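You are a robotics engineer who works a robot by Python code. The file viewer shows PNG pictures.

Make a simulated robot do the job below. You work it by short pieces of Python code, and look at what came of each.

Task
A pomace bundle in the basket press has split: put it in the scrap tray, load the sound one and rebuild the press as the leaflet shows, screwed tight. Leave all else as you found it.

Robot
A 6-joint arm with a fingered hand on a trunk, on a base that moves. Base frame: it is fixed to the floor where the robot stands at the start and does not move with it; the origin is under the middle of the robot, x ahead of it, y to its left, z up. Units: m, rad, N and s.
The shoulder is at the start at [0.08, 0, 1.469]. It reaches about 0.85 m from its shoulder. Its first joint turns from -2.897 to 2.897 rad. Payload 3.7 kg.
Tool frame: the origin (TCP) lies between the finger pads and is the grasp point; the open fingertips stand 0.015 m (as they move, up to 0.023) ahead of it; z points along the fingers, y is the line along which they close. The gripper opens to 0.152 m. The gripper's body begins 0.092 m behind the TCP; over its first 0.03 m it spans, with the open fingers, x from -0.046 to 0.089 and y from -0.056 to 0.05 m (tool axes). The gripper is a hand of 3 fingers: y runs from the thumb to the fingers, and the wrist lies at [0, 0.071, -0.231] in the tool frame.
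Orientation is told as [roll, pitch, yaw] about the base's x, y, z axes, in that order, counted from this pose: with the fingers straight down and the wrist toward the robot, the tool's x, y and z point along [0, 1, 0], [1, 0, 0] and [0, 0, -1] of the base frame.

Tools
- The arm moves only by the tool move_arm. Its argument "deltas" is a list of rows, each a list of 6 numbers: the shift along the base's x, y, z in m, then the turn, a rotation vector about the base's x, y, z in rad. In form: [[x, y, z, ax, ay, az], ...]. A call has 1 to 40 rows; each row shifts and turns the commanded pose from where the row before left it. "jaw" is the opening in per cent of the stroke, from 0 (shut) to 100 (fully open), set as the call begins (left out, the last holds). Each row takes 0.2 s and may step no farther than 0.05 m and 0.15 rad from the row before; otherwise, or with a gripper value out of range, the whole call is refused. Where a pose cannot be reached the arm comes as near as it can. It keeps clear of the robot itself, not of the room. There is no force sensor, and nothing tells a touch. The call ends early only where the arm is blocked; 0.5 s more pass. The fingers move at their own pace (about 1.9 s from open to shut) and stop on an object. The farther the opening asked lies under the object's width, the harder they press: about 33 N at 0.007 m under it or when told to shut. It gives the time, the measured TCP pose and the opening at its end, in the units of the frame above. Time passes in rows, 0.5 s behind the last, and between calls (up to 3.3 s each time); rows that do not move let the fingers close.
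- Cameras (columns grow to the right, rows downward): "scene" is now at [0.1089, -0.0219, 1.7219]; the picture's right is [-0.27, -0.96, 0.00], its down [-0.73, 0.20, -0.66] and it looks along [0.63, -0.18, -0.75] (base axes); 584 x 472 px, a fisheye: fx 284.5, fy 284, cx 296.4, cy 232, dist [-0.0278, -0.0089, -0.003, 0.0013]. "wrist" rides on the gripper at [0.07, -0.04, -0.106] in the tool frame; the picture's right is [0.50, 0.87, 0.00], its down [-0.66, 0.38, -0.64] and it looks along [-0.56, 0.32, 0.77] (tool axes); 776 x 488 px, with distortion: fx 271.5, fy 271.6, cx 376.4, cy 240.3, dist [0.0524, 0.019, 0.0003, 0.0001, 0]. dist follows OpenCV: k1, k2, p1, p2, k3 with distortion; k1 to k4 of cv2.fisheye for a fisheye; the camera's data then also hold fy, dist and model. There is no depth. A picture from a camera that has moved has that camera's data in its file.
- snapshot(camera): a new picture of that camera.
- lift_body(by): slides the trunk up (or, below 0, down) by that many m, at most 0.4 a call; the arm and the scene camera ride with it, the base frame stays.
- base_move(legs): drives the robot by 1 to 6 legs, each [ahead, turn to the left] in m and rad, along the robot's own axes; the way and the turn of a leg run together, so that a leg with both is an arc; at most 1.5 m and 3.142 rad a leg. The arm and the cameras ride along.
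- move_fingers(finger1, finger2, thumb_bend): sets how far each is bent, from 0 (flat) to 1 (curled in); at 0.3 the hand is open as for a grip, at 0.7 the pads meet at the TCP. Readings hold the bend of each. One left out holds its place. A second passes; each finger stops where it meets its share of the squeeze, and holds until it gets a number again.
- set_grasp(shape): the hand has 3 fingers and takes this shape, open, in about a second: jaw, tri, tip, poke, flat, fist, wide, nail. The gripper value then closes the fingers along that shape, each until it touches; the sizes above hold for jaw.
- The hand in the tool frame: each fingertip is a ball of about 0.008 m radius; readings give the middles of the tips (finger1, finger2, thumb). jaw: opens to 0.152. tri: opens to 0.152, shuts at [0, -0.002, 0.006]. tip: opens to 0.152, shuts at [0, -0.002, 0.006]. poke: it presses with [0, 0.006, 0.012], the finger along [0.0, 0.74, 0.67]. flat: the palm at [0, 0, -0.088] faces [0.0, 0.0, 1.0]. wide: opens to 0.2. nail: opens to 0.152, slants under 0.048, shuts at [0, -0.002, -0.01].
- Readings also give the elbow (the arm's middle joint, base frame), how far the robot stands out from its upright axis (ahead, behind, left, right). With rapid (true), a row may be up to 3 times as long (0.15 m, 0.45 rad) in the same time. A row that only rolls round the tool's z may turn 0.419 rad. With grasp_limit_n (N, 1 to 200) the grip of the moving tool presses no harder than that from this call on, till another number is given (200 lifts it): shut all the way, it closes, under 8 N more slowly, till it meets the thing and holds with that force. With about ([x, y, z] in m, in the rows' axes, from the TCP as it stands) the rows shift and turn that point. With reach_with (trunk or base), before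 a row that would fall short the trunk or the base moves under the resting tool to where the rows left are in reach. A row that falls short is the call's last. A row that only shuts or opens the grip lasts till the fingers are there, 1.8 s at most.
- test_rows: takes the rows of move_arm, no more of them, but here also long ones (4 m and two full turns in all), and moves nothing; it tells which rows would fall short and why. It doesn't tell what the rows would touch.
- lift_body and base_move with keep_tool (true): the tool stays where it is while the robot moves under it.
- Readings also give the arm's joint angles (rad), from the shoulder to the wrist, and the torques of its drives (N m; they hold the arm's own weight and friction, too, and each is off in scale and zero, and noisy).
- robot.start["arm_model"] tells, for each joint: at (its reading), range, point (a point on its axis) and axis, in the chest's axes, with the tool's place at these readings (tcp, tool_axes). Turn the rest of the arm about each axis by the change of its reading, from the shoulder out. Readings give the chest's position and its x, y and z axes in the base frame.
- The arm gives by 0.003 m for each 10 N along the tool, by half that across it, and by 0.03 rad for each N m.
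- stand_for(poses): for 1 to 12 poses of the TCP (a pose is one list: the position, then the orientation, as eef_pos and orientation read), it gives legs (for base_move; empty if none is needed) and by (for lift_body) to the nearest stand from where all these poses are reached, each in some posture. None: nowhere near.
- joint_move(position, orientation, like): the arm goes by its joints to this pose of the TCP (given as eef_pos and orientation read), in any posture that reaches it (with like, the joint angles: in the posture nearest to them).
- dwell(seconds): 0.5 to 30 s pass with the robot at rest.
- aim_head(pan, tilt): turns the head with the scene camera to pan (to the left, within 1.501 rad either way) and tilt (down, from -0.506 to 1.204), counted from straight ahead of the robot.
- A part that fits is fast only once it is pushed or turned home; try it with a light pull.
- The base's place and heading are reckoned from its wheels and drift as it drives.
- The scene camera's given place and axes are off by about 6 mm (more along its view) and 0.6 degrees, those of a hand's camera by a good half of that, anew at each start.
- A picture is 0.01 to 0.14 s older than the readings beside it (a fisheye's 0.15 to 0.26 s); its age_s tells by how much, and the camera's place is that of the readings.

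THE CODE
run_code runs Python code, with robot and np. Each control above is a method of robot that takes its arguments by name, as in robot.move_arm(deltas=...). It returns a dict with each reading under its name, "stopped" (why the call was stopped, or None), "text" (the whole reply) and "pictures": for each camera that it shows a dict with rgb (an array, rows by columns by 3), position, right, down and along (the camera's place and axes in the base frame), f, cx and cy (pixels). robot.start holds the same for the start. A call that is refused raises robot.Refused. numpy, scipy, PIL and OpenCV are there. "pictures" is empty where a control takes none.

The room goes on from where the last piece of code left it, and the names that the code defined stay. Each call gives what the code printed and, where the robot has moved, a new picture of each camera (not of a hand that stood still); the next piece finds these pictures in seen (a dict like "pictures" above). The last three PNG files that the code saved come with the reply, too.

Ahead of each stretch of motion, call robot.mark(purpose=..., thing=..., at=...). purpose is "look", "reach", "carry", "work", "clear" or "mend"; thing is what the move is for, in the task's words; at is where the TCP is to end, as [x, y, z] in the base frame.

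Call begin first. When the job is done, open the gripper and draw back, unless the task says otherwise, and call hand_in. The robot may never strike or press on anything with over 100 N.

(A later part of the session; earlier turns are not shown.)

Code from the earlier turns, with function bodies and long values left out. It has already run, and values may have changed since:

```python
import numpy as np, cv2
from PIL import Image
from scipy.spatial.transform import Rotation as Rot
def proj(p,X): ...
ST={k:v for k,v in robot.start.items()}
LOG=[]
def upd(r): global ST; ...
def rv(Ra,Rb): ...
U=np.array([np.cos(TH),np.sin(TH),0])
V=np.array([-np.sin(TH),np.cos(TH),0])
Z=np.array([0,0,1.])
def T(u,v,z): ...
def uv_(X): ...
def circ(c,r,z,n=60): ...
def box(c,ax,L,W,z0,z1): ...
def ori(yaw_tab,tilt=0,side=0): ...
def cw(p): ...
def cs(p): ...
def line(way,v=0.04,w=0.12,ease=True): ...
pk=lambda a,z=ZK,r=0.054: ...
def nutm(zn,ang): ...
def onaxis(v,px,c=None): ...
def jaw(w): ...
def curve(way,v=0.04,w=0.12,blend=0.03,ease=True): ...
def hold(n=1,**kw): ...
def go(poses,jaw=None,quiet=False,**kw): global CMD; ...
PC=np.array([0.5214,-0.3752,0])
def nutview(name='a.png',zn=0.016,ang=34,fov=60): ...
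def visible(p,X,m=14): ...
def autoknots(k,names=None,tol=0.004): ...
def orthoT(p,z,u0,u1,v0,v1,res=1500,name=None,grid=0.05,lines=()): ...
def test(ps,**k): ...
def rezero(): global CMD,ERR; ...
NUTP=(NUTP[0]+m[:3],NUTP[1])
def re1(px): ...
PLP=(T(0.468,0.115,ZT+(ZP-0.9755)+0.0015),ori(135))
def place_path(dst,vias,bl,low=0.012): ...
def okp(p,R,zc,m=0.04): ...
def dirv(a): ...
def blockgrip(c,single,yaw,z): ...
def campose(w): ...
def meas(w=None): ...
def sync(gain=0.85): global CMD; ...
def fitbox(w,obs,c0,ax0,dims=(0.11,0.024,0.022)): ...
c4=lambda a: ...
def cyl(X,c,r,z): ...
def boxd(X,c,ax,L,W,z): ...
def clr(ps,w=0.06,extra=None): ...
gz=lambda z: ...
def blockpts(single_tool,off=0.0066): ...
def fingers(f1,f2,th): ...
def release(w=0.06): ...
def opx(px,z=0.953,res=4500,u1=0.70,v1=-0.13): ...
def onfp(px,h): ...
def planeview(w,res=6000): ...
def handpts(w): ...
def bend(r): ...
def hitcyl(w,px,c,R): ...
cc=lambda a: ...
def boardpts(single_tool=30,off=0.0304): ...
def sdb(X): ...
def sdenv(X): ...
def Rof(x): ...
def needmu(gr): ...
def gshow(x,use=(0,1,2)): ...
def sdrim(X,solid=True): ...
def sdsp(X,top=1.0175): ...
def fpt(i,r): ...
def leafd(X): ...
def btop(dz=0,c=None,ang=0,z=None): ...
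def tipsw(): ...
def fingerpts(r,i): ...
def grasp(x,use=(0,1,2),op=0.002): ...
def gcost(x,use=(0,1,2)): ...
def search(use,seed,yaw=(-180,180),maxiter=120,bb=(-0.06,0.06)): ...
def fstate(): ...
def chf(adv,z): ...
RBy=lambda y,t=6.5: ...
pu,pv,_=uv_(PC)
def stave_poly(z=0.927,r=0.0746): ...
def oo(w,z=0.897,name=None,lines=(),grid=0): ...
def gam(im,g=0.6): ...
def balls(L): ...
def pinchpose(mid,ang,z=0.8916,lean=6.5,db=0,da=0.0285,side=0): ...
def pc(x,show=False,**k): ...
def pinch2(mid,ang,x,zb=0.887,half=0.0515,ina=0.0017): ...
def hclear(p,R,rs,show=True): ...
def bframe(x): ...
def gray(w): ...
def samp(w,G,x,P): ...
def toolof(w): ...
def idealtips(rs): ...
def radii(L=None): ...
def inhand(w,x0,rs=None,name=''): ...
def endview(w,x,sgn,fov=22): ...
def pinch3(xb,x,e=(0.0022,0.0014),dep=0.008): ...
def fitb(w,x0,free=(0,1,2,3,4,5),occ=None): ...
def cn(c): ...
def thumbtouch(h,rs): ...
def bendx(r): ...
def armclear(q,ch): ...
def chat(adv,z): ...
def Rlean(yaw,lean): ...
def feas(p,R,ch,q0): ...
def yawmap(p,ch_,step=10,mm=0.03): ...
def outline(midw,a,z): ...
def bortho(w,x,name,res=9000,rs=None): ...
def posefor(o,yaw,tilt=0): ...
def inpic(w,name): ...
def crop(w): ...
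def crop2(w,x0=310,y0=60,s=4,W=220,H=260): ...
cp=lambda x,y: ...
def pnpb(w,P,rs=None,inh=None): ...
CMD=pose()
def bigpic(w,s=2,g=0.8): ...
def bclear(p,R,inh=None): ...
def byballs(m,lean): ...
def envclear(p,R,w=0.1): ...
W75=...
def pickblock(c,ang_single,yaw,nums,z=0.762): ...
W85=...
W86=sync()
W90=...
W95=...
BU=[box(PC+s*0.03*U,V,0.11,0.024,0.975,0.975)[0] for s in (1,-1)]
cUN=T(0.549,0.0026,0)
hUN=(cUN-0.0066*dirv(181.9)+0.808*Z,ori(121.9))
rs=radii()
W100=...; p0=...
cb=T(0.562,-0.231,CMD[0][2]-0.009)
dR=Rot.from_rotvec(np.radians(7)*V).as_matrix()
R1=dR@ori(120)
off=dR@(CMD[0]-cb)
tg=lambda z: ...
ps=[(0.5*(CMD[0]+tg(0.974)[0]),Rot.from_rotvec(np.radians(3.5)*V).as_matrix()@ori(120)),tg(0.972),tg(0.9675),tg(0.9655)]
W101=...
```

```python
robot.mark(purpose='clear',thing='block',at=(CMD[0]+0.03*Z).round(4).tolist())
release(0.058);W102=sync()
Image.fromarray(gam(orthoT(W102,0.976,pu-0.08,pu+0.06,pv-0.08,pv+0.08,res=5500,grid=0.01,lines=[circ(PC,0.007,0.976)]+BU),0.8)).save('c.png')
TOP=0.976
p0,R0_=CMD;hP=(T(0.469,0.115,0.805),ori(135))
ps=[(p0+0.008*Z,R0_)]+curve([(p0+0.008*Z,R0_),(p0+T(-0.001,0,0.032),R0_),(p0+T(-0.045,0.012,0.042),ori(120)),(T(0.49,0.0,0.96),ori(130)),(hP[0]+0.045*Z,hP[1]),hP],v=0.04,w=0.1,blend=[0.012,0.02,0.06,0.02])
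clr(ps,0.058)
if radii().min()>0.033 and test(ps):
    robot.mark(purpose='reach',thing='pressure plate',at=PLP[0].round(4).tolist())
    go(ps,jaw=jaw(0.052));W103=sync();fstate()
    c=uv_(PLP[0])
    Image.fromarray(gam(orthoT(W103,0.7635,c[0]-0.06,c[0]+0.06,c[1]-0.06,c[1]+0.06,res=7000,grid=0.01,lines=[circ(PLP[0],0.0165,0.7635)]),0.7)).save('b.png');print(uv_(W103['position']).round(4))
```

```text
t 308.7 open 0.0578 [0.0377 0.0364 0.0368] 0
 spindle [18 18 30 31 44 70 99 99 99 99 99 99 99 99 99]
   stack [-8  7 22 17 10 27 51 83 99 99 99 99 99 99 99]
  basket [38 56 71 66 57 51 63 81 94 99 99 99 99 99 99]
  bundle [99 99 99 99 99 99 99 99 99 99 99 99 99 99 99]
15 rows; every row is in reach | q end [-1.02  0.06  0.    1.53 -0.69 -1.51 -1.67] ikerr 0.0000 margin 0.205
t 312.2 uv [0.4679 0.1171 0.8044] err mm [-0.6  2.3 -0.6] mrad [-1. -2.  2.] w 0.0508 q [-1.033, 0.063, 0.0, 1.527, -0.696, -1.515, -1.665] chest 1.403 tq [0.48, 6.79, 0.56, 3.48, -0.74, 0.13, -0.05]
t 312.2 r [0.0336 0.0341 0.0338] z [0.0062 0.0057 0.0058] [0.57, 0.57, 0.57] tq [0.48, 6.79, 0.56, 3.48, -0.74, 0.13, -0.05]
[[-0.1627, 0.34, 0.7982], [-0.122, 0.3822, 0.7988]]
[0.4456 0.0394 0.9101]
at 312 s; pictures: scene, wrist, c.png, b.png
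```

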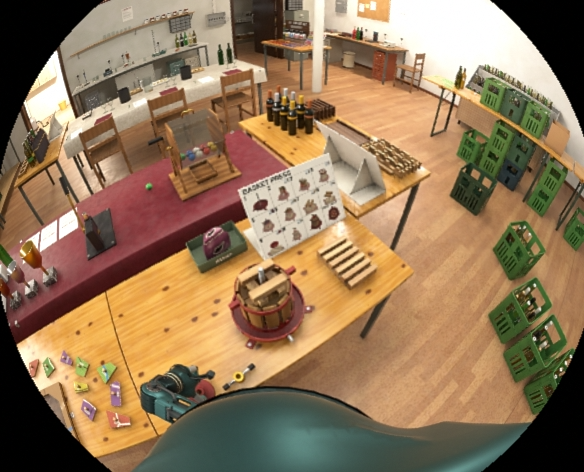

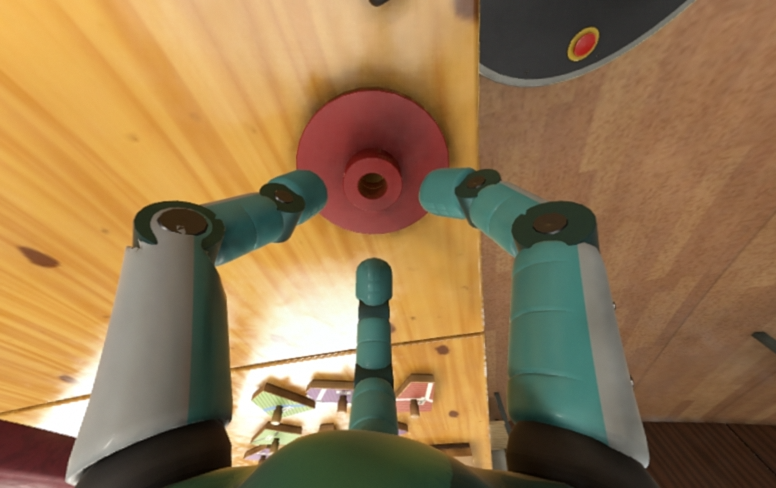

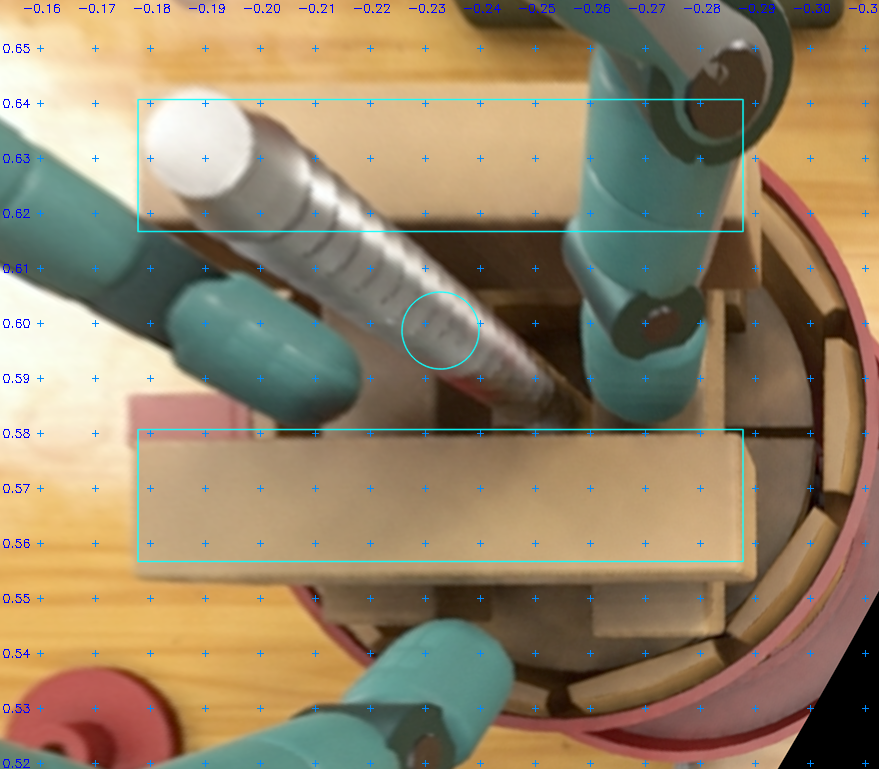

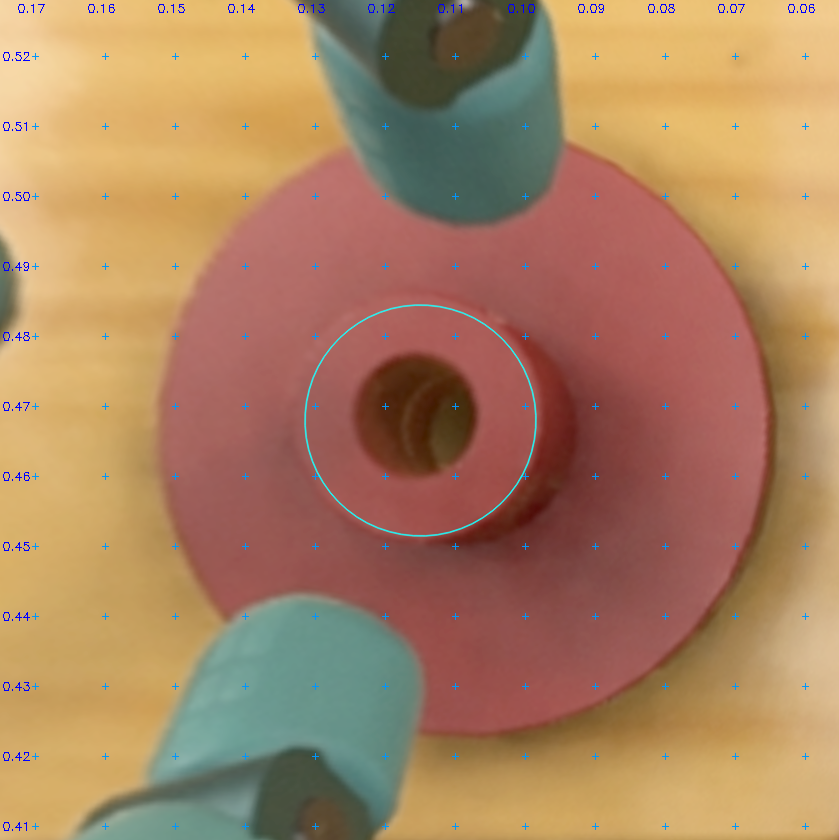

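```python
def sptop(w,z=1.0173,show=None):
    # bright end face of the spindle
    g=np.arange(-0.012,0.012,0.0001);A,B=np.meshgrid(g,g,indexing='ij');X=PC+A[...,None]*U+B[...,None]*V+z*Z
    m=proj(w,X.reshape(-1,3)).reshape(*A.shape,2).astype(np.float32);im=cv2.remap(w['rgb'],m[...,0],m[...,1],cv2.INTER_CUBIC)[::-1,::-1].copy()
    im=cv2.resize(im,None,fx=1.5,fy=1.5);cv2.circle(im,(179,179),int(0.0052*15000),(0,255,255),1);cv2.drawMarker(im,(179,179),(0,255,255),0,10,1);return im
Image.fromarray(np.vstack([np.hstack([sptop(w) for w in (W75,W100,W101,W102)]),np.hstack([sptop(w) for w in (W85,W86,W90,W95)])])).save('a.png')
gB=(T(0.4688,0.1157,0.7648),ori(135))
ps=line([CMD,(gB[0]+0.005*Z,gB[1])],v=0.02,w=0.06)+[gB]
go(ps)
upd(robot.move_arm(deltas=[[0]*6]*3,jaw=0,grasp_limit_n=20));fstate();W104=sync();print(uv_(CMD[0]).round(4),ST['grip_width'])
c=uv_(CMD[0])
Image.fromarray(gam(orthoT(W104,0.7635,c[0]-0.06,c[0]+0.06,c[1]-0.06,c[1]+0.06,res=7000,grid=0.01,lines=[circ(CMD[0],0.00875,0.7635)]),0.7)).save('b.png')
```

```text
t 313.3 uv [0.4696 0.1143 0.7644] err mm [ 0.5 -1.5 -0.4] mrad [-0. -4.  2.] w 0.0508 q [-1.023, 0.087, 0.0, 1.342, -0.709, -1.384, -1.567] chest 1.403 tq [-0.42, 7.06, 0.59, 3.57, -0.86, -0.03, 0.02]
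t 314.9 r [0.0258 0.022  0.0221] z [0.006  0.0056 0.0057] [0.61, 0.63, 0.62] tq [-0.2, 7.75, 0.5, 3.23, -0.81, -0.12, -0.06]
[[-0.155, 0.3424, 0.7588], [-0.124, 0.3696, 0.7592]]
[0.4699 0.1151 0.7641] 0.0318
at 315 s; pictures: scene, wrist, a.png, b.png
```

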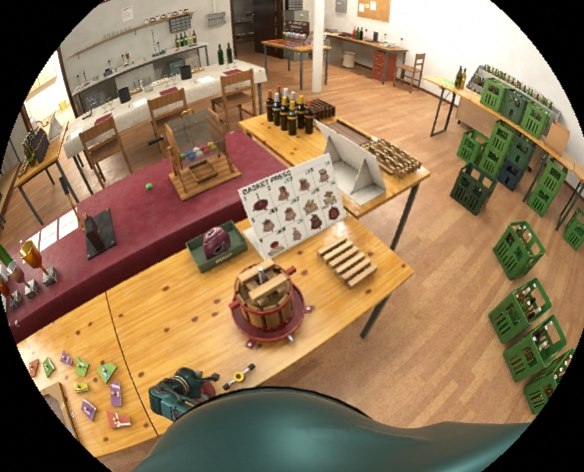

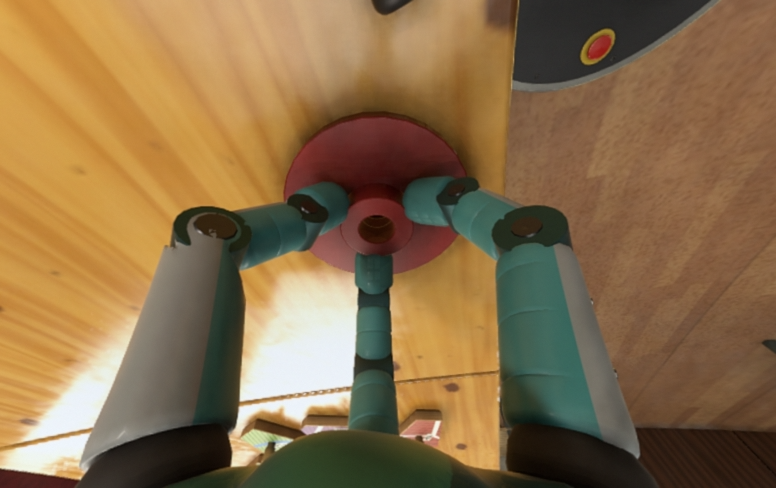

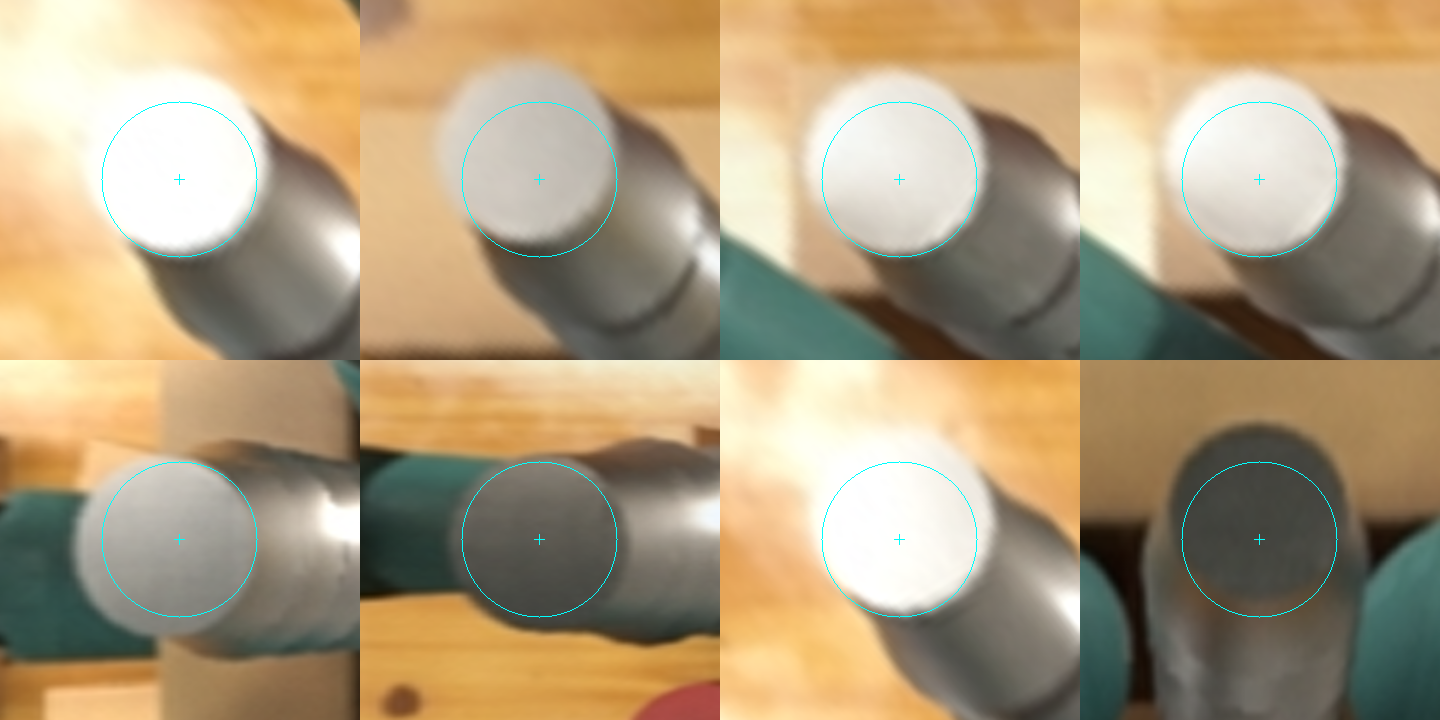

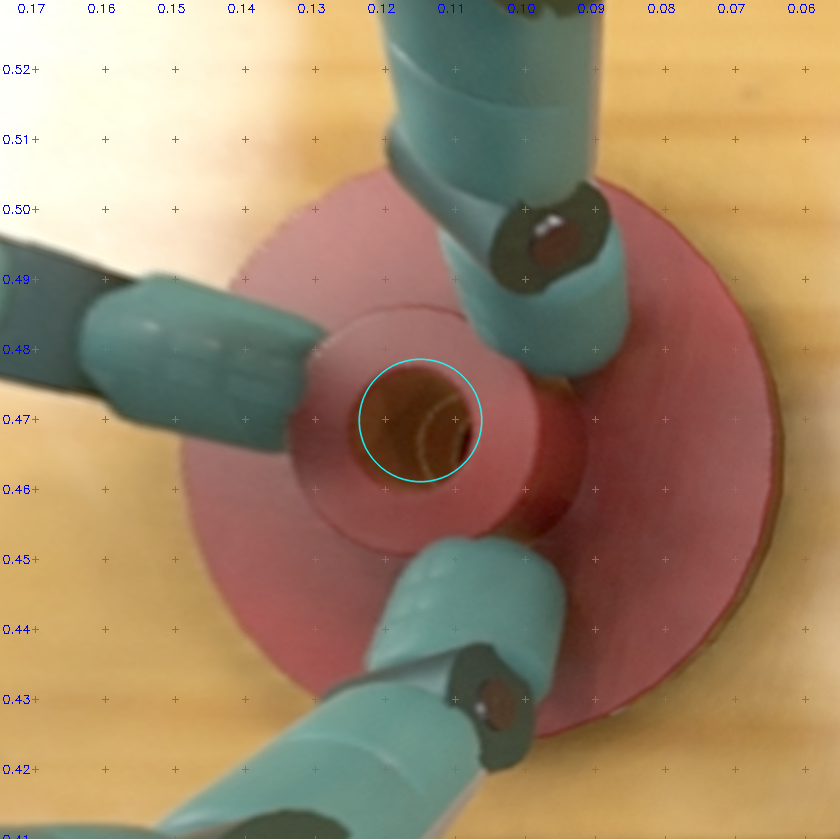

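```python
SPX=PC+T(0.0005,0,0)
p0,R0_=CMD;R1=ori(120);gP=SPX-0.0014*dirv(120)
hv=(gP+1.049*Z,R1)
ps=[(p0+0.004*Z,R0_)]+curve([(p0+0.004*Z,R0_),(p0+0.09*Z,R0_),(T(0.54,-0.07,1.05),ori(125)),(gP+1.06*Z,R1),hv],v=0.04,w=0.1,blend=[0.05,0.06,0.01])
ps=ps[:-1]+[(0.25*ps[-2][0]+0.75*hv[0]+0.002*Z,R1),hv]
PLPTS=np.array([[r*np.cos(a),r*np.sin(a),0.0185,0.004] for r in (0.044,0.03,0.015) for a in np.linspace(0,6.28,24)])
clr(ps,0.032,PLPTS)
if test(ps):
    robot.mark(purpose='carry',thing='pressure plate',at=(gP+0.9985*Z).round(4).tolist())
    go(ps);W105=sync();fstate();print(uv_(CMD[0]-gP).round(4),np.degrees(rv(CMD[1],R1)).round(2))
    Image.fromarray(np.hstack([gam(cv2.resize(w['rgb'][60:330,240:510],None,fx=3.2,fy=3.2,interpolation=cv2.INTER_CUBIC),0.7) for w in (W104,W105)])).save('a.png')
    Image.fromarray(gam(orthoT(W105,0.976,pu-0.09,pu+0.09,pv-0.1,pv+0.08,res=5000,grid=0,lines=BU+[circ(PC,0.007,0.976)]),0.8)).save('b.png')
```

```text
spindle [99 99 99 99 99 99 99 99 99 99 99 72 36 18 20 16 11]
   stack [99 99 99 99 99 99 99 99 99 83 64 55 56 59 61 55 50]
  basket [99 99 99 99 99 99 99 97 86 88 96 99 99 99 99 99 99]
  bundle [99 99 99 99 99 99 99 99 99 99 99 99 99 99 99 99 99]
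17 rows; every row is in reach | q end [-0.01  0.53  0.    1.79 -0.44 -1.73 -2.64] ikerr 0.0000 margin 0.051
t 319.4 uv [ 0.6021 -0.2328  1.0506] err mm [2.3 0.6 1.6] mrad [3. 2. 2.] w 0.0316 q [-0.016, 0.538, 0.0, 1.785, -0.438, -1.74, -2.639] chest 1.404 tq [-0.24, 15.45, 0.44, 4.08, -0.63, 0.76, -0.01]
t 319.4 r [0.0253 0.022  0.0205] z [0.0053 0.0056 0.0048] [0.62, 0.63, 0.62] tq [-0.24, 15.45, 0.44, 4.08, -0.63, 0.76, -0.01]
[[-0.0225, -0.0003, 1.0446], [0.014, 0.018, 1.0443]]
[0.0016 0.0003 1.0499] [-0.06 -0.1  -0.08]
at 319 s; pictures: scene, wrist, a.png, b.png
```

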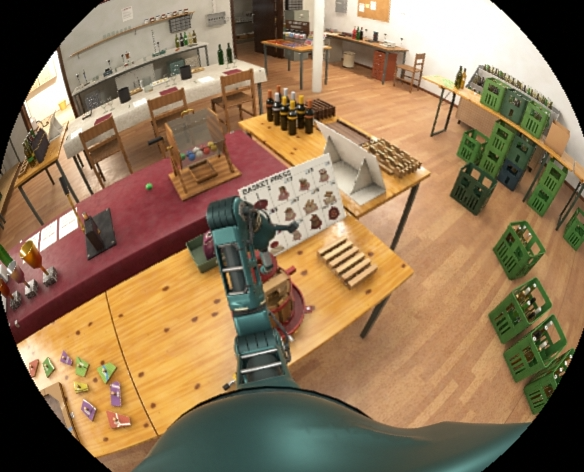

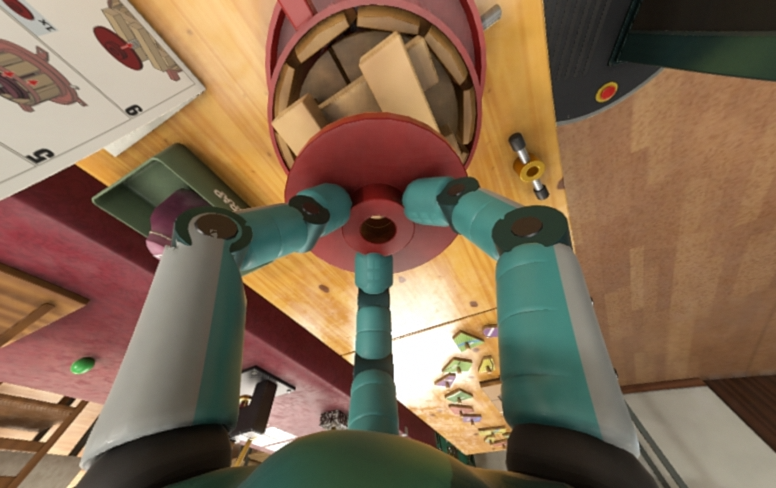

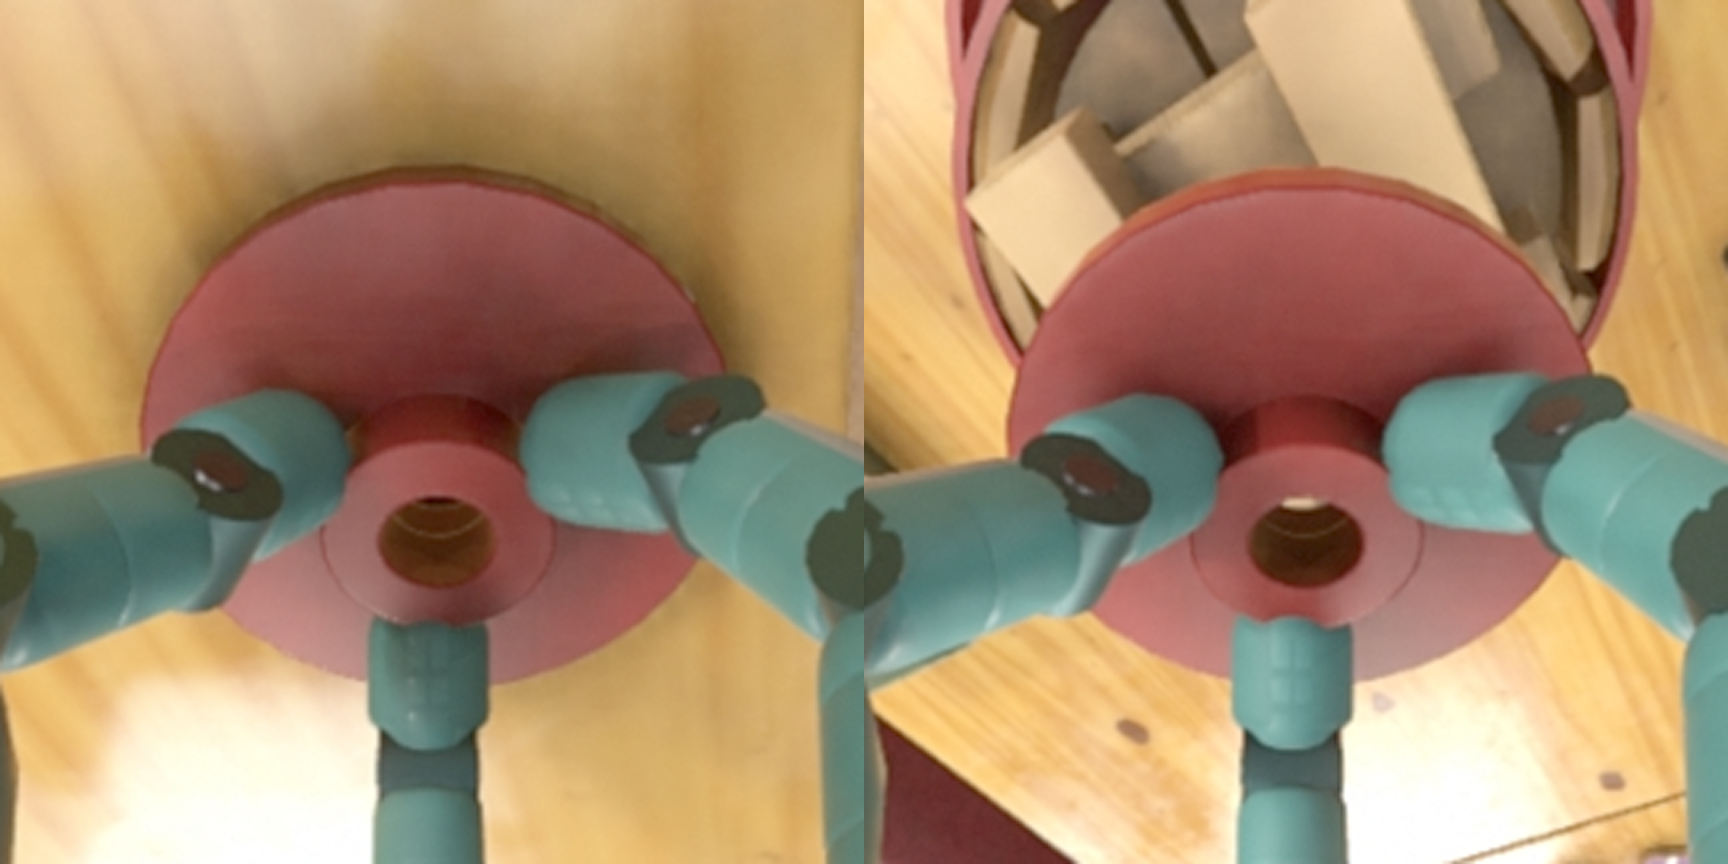

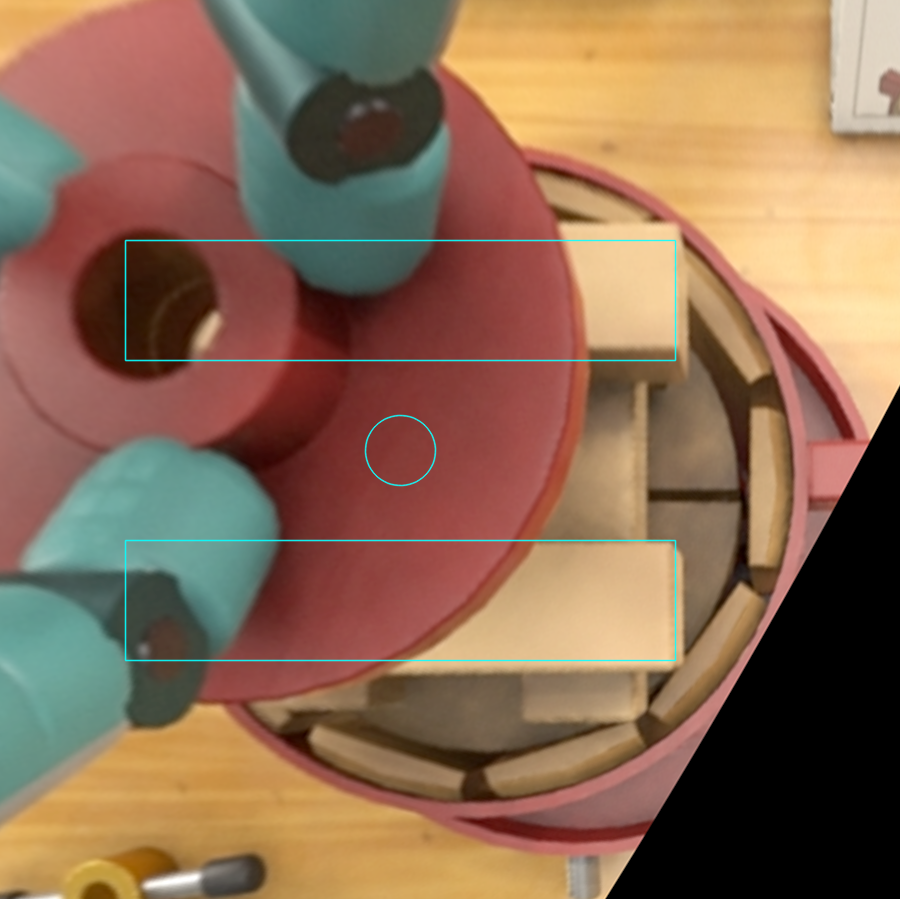

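```python
gP=SPX-0.0014*dirv(120)-0.0004*dirv(150)
go([(gP+z*Z,R1) for z in (1.0465,1.0425,1.038,1.034,1.031)]);W106=sync();fstate();print(uv_(CMD[0]-gP).round(4),np.degrees(rv(CMD[1],R1)).round(2))
def shift(w1,w2,box_=(110,270,330,420)):
    a,b=[cv2.cvtColor(w['rgb'][box_[0]:box_[1],box_[2]:box_[3]],cv2.COLOR_RGB2GRAY).astype(np.float32) for w in (w1,w2)]
    return cv2.phaseCorrelate(a,b)
print(shift(W105,W106,(185,262,335,420)))
ok=abs(CMD[0][2]-1.031)<0.003 and np.hypot(*shift(W105,W106,(185,262,335,420))[0])<1.5
if ok:
    gP=np.r_[CMD[0][:2],0]*0.5+gP*0.5
    go([(gP+z*Z,R1) for z in (1.025,1.017,1.009,1.003,0.9995,0.9978)]);W107=sync();fstate();print(uv_(CMD[0]-gP).round(4))
    Image.fromarray(np.hstack([gam(cv2.resize(w['rgb'][60:330,240:510],None,fx=3.2,fy=3.2,interpolation=cv2.INTER_CUBIC),0.7) for w in (W106,W107)])).save('a.png')
```

```text
t 320.9 uv [ 0.5991 -0.2342  1.0306] err mm [-1.1  0.3 -0.4] mrad [ 3. -0.  2.] w 0.0315 q [-0.012, 0.503, 0.0, 1.766, -0.431, -1.688, -2.62] chest 1.404 tq [0.99, 14.79, 0.5, 3.71, -1.06, 0.35, -0.19]
t 320.9 r [0.0251 0.022  0.0205] z [0.0048 0.0056 0.0048] [0.62, 0.63, 0.62] tq [0.99, 14.79, 0.5, 3.71, -1.06, 0.35, -0.19]
[[-0.0242, -0.0032, 1.0264], [0.0121, 0.0173, 1.0256]]
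[-0.0007 -0.0002  1.0312] [-0.07 -0.02 -0.09]
((-0.1335667979473456, -0.011286314686472565), 0.8694100170665318)
t 322.6 uv [ 0.6006 -0.2336  0.9981] err mm [0.8 0.5 0.3] mrad [ 3.  1. -7.] w 0.0318 q [-0.014, 0.457, 0.0, 1.703, -0.433, -1.595, -2.566] chest 1.404 tq [0.85, 13.43, 0.58, 4.14, -0.85, 0.16, -0.21]
t 322.6 r [0.0251 0.022  0.0205] z [0.0048 0.0056 0.0048] [0.62, 0.63, 0.62] tq [0.85, 13.43, 0.58, 4.14, -0.85, 0.16, -0.21]
[[-0.0234, -0.0032, 0.9931], [0.013, 0.0171, 0.9923]]
[ 0.0004 -0.0003  0.9979]
at 323 s; pictures: scene, wrist, a.png
```

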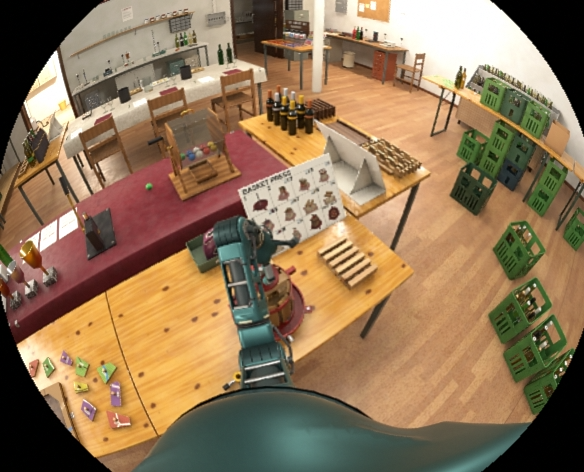

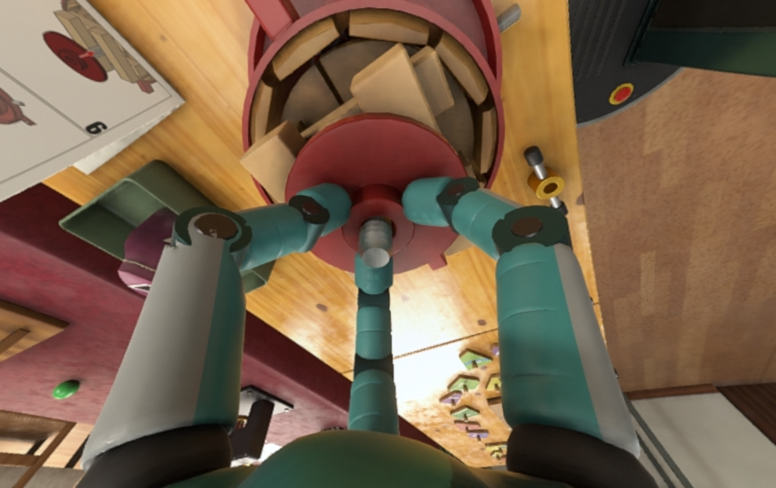

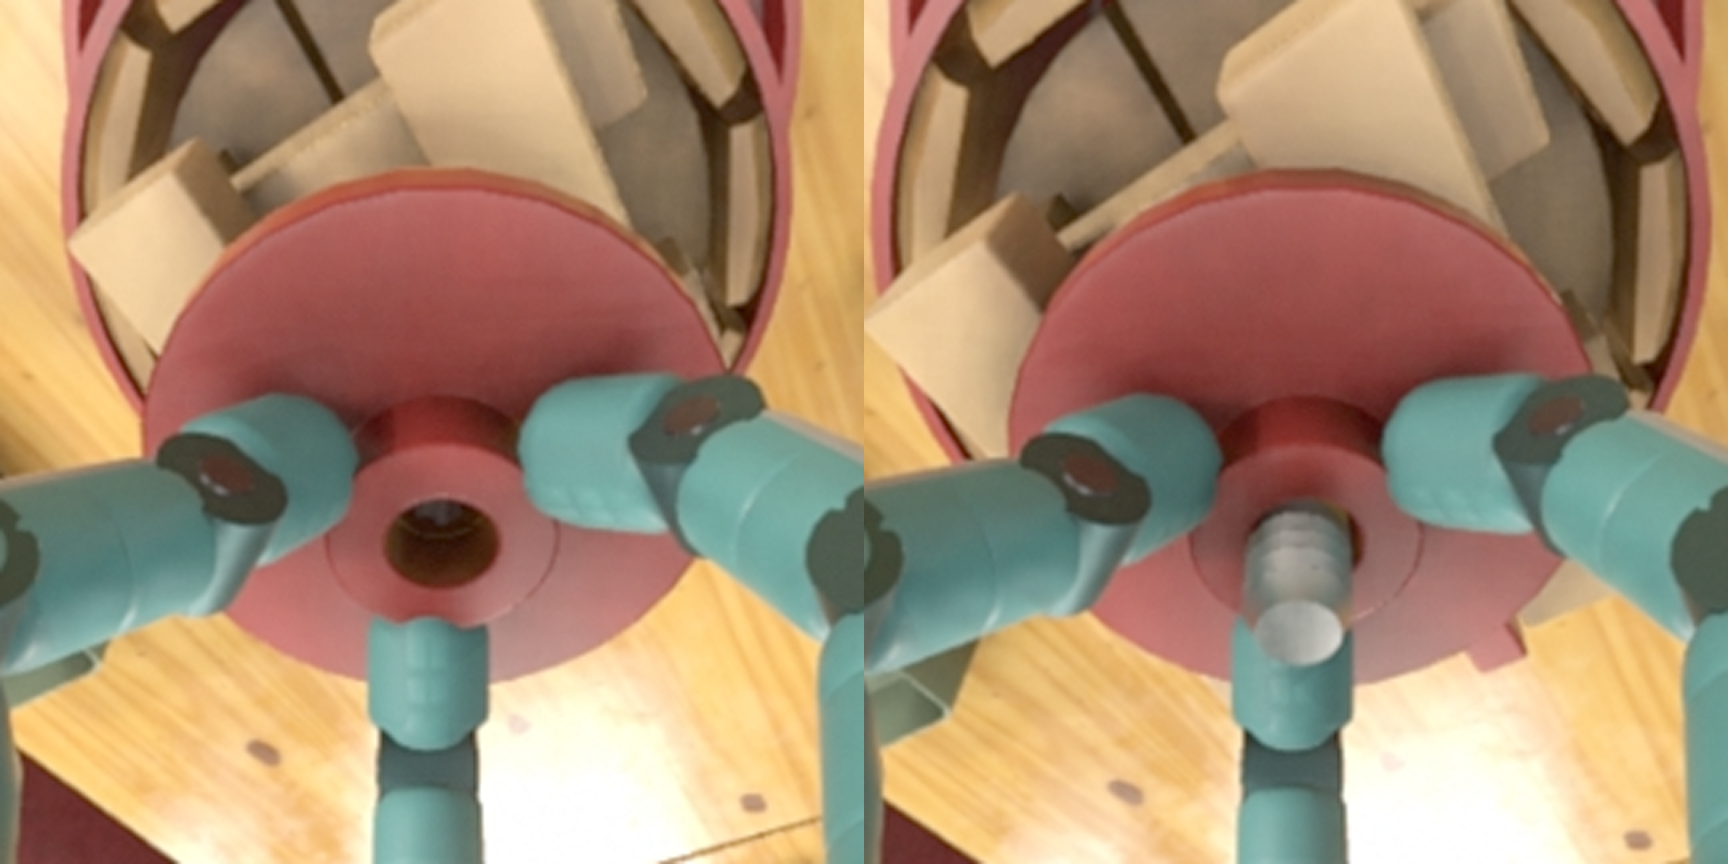

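```python
robot.mark(purpose='clear',thing='pressure plate',at=(CMD[0]+0.04*Z).round(4).tolist())
release(0.06);W108=sync()
Image.fromarray(np.hstack([gam(cv2.resize(w['rgb'][60:330,240:510],None,fx=3.2,fy=3.2,interpolation=cv2.INTER_CUBIC),0.7) for w in (W107,W108)])).save('a.png')
TOP=0.985
p0,R0_=CMD;hN=(T(0.4485,-0.0235,0.80),ori(130))
ps=[(p0+0.008*Z,R0_)]+curve([(p0+0.008*Z,R0_),(p0+T(0,0,0.048),R0_),(p0+T(-0.06,0.075,0.044),ori(123)),(T(0.458,-0.04,0.93),ori(129)),(hN[0]+0.04*Z,hN[1]),hN],v=0.038,w=0.1,blend=[0.014,0.04,0.05,0.02])
clr(ps,0.06)
print(uv_(NUTP[0]).round(4))
if radii().min()>0.033 and test(ps):
    robot.mark(purpose='reach',thing='handle nut',at=NUTP[0].round(4).tolist())
    go(ps,jaw=jaw(0.06));W109=sync();fstate()
    c=uv_(NUTP[0])
    Image.fromarray(gam(orthoT(W109,0.772,c[0]-0.05,c[0]+0.05,c[1]-0.08,c[1]+0.08,res=7000,grid=0.01,lines=[circ(NUTP[0],0.016,0.772)]),0.7)).save('b.png');print(uv_(W109['position']).round(4))
for r in LOG:
    if 11<r['time_s']<42: print(r['time_s'],uv_(np.array(r['eef_pos'])-PC).round(4),r['joint torques'],r['bend'])
```

```text
t 324.8 open 0.0615 [0.0385 0.0393 0.0377] 0
 spindle [22 22 18 15 38 57 79 99 99 99 99 99 99 99]
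   stack [ 7 25 46 44 37 24 31 49 70 92 99 99 99 99]
  basket [65 83 99 99 95 78 61 61 71 83 89 91 74 68]
  bundle [99 99 99 99 99 99 99 99 99 99 99 99 99 99]
[ 0.4472 -0.0235  0.7532]
14 rows; every row is in reach | q end [-0.62 -0.16  0.    1.75 -0.65 -1.31 -1.92] ikerr 0.0000 margin 0.148
t 328.0 uv [ 0.4464 -0.022   0.8002] err mm [-1.6  1.9  0.2] mrad [ 3. -4. -3.] w 0.0615 q [-0.628, -0.166, 0.0, 1.752, -0.649, -1.314, -1.911] chest 1.403 tq [0.41, 3.65, 0.55, 3.78, -0.79, 0.26, -0.01]
t 328.0 r [0.0385 0.0393 0.0377] z [0.0066 0.0057 0.0058] [0.54, 0.54, 0.54] tq [0.41, 3.65, 0.55, 3.78, -0.79, 0.26, -0.01]
[[-0.1897, 0.2032, 0.793], [-0.1373, 0.2468, 0.7941]]
[ 0.4171 -0.0975  0.9051]
11.6 [-0.0819  0.0288  1.0766] [0.44, 10.27, 0.59, 2.91, -0.29, 0.44, 0.03] [0.3, 0.3, 0.3]
13.9 [-0.051   0.0195  1.0137] [-0.35, 10.23, 0.63, 3.69, -0.41, 0.76, 0.04] [0.3, 0.3, 0.3]
16.7 [-0.032   0.1265  1.0143] [-0.09, 9.62, 0.4, 3.17, -0.53, 0.1, -0.04] [0.3, 0.3, 0.3]
19.5 [-0.0509  0.0178  1.0137] [-1.09, 10.06, 0.55, 3.86, -0.5, 0.78, 0.08] [0.3, 0.3, 0.3]
27.1 [-0.0498  0.0179  1.0223] [-1.16, 10.35, 0.51, 3.73, -0.46, 0.78, 0.07] [0.3, 0.3, 0.3]
30.6 [-0.0966  0.0591  1.028 ] [-0.56, 8.25, 0.5, 3.42, -0.8, 0.72, 0.04] [0.3, 0.3, 0.31]
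31.5 [-0.0917  0.0615  1.0695] [0.13, 9.46, 0.53, 2.73, -0.41, 0.49, -0.01] [0.3, 0.3, 0.3]
33.6 [-0.0031 -0.0007  1.0727] [0.03, 13.81, 0.54, 3.4, -0.76, 0.18, -0.04] [0.6, 0.6, 0.55]
35.0 [ 0.0004 -0.0008  1.0258] [-0.97, 14.43, 0.55, 3.4, -0.77, -0.02, 0.04] [0.54, 0.54, 0.54]
36.9 [ 0.0007 -0.0004  1.0263] [-0.26, 14.39, 0.55, 3.14, -0.75, 0.1, 0.01] [0.62, 0.63, 0.62]
39.8 [-0.001   0.0015  1.0285] [0.2, 13.04, 0.45, 4.27, -0.31, 0.71, 0.04] [0.63, 0.64, 0.62]
40.7 [0.0006 0.0013 1.0327] [0.4, 13.16, 0.58, 4.11, -0.19, 0.68, -0.04] [0.63, 0.64, 0.62]
at 328 s; pictures: scene, wrist, a.png, b.png
```

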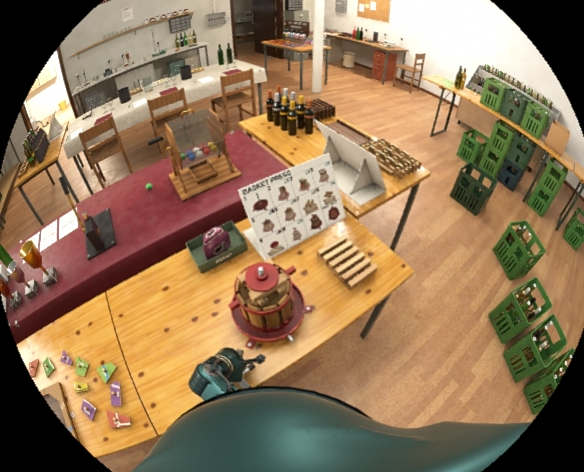

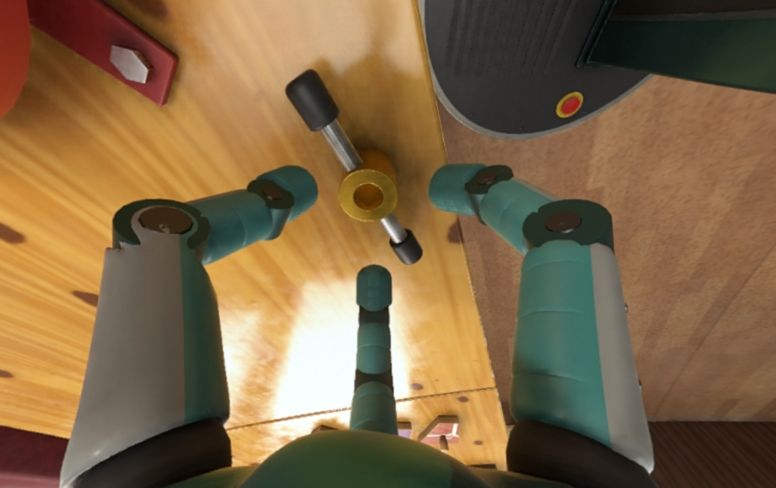

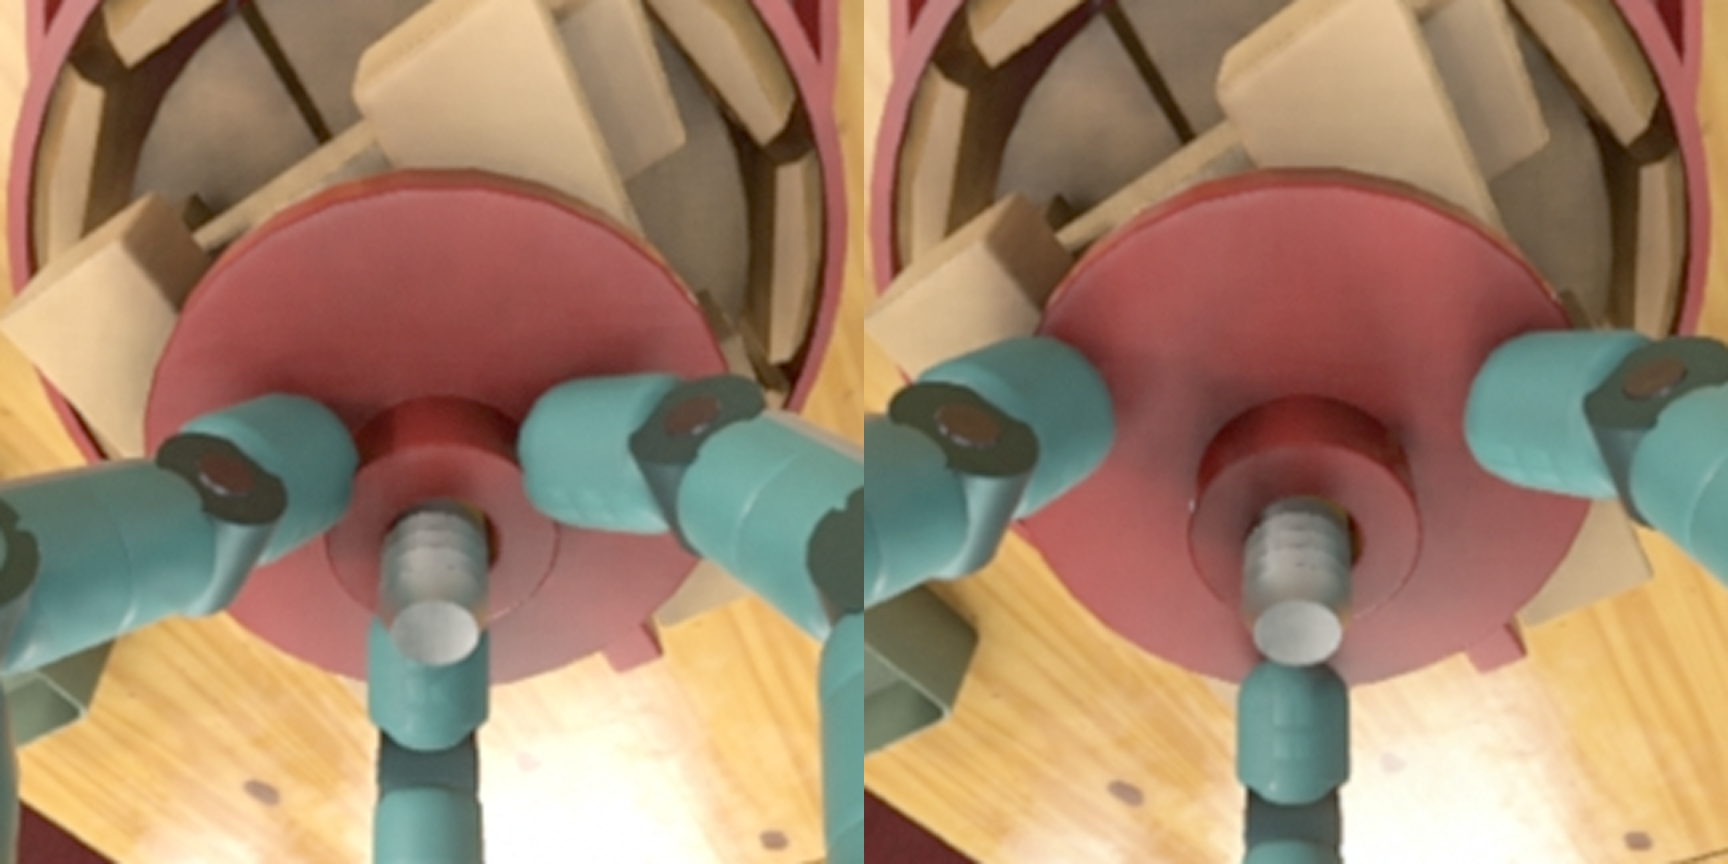

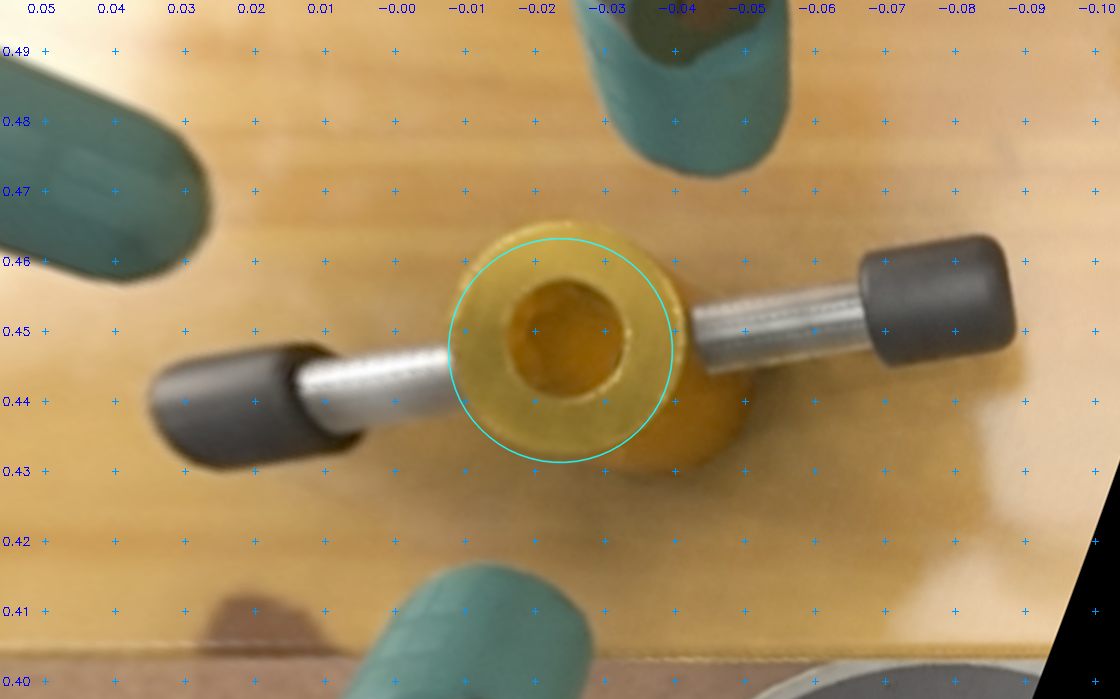

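```python
gB=(T(0.4488,-0.0245,0.7555),ori(127.6))
ps=line([CMD,(gB[0]+0.028*Z,gB[1]),(gB[0]+0.005*Z,gB[1])],v=0.018,w=0.06)+[gB]
go(ps)
upd(robot.move_arm(deltas=[[0]*6]*3,jaw=0,grasp_limit_n=25));fstate();W110=sync();print(uv_(CMD[0]).round(4),ST['grip_width'])
c=uv_(CMD[0])
Image.fromarray(gam(orthoT(W110,0.772,c[0]-0.05,c[0]+0.05,c[1]-0.08,c[1]+0.08,res=7000,grid=0.01,lines=[circ(CMD[0],0.0085,0.772)]),0.7)).save('b.png')
print([(n,uv_(toolof(globals()[n])[0]-PC).round(4).tolist()) for n in ['W%d'%i for i in range(3,14)]+['WN']])
```

```text
t 329.4 uv [ 0.4512 -0.0239  0.755 ] err mm [ 2.4 -0.  -0.5] mrad [-0.  3.  1.] w 0.0615 q [-0.618, -0.122, 0.0, 1.543, -0.689, -1.204, -1.782] chest 1.403 tq [0.17, 4.08, 0.41, 3.45, -0.77, 0.21, 0.02]
t 331.3 r [0.0232 0.0217 0.0196] z [0.0065 0.0062 0.0059] [0.63, 0.64, 0.63] tq [-0.06, 4.94, 0.53, 3.74, -0.88, 0.17, -0.01]
[[-0.1729, 0.2045, 0.749], [-0.1417, 0.2283, 0.7493]]
[ 0.45   -0.025   0.7552] 0.0275
[('W3', [-0.0817, 0.0282, 1.0764]), ('W4', [-0.0482, 0.0167, 1.0124]), ('W5', [-0.0317, 0.1244, 1.0141]), ('W6', [-0.0505, 0.0153, 1.0125]), ('W7', [-0.0491, 0.0151, 1.0221]), ('W8', [-0.0953, 0.0577, 1.0285]), ('W9', [-0.0029, -0.0028, 1.0713]), ('W10', [0.0008, -0.0022, 1.0258]), ('W11', [0.0023, -0.0003, 1.0283]), ('W12', [0.0025, -0.0001, 1.0322]), ('W13', [0.0016, 0.0001, 1.0493]), ('WN', [-0.1492, 0.2089, 0.7555])]
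at 331 s; pictures: scene, wrist, b.png
```

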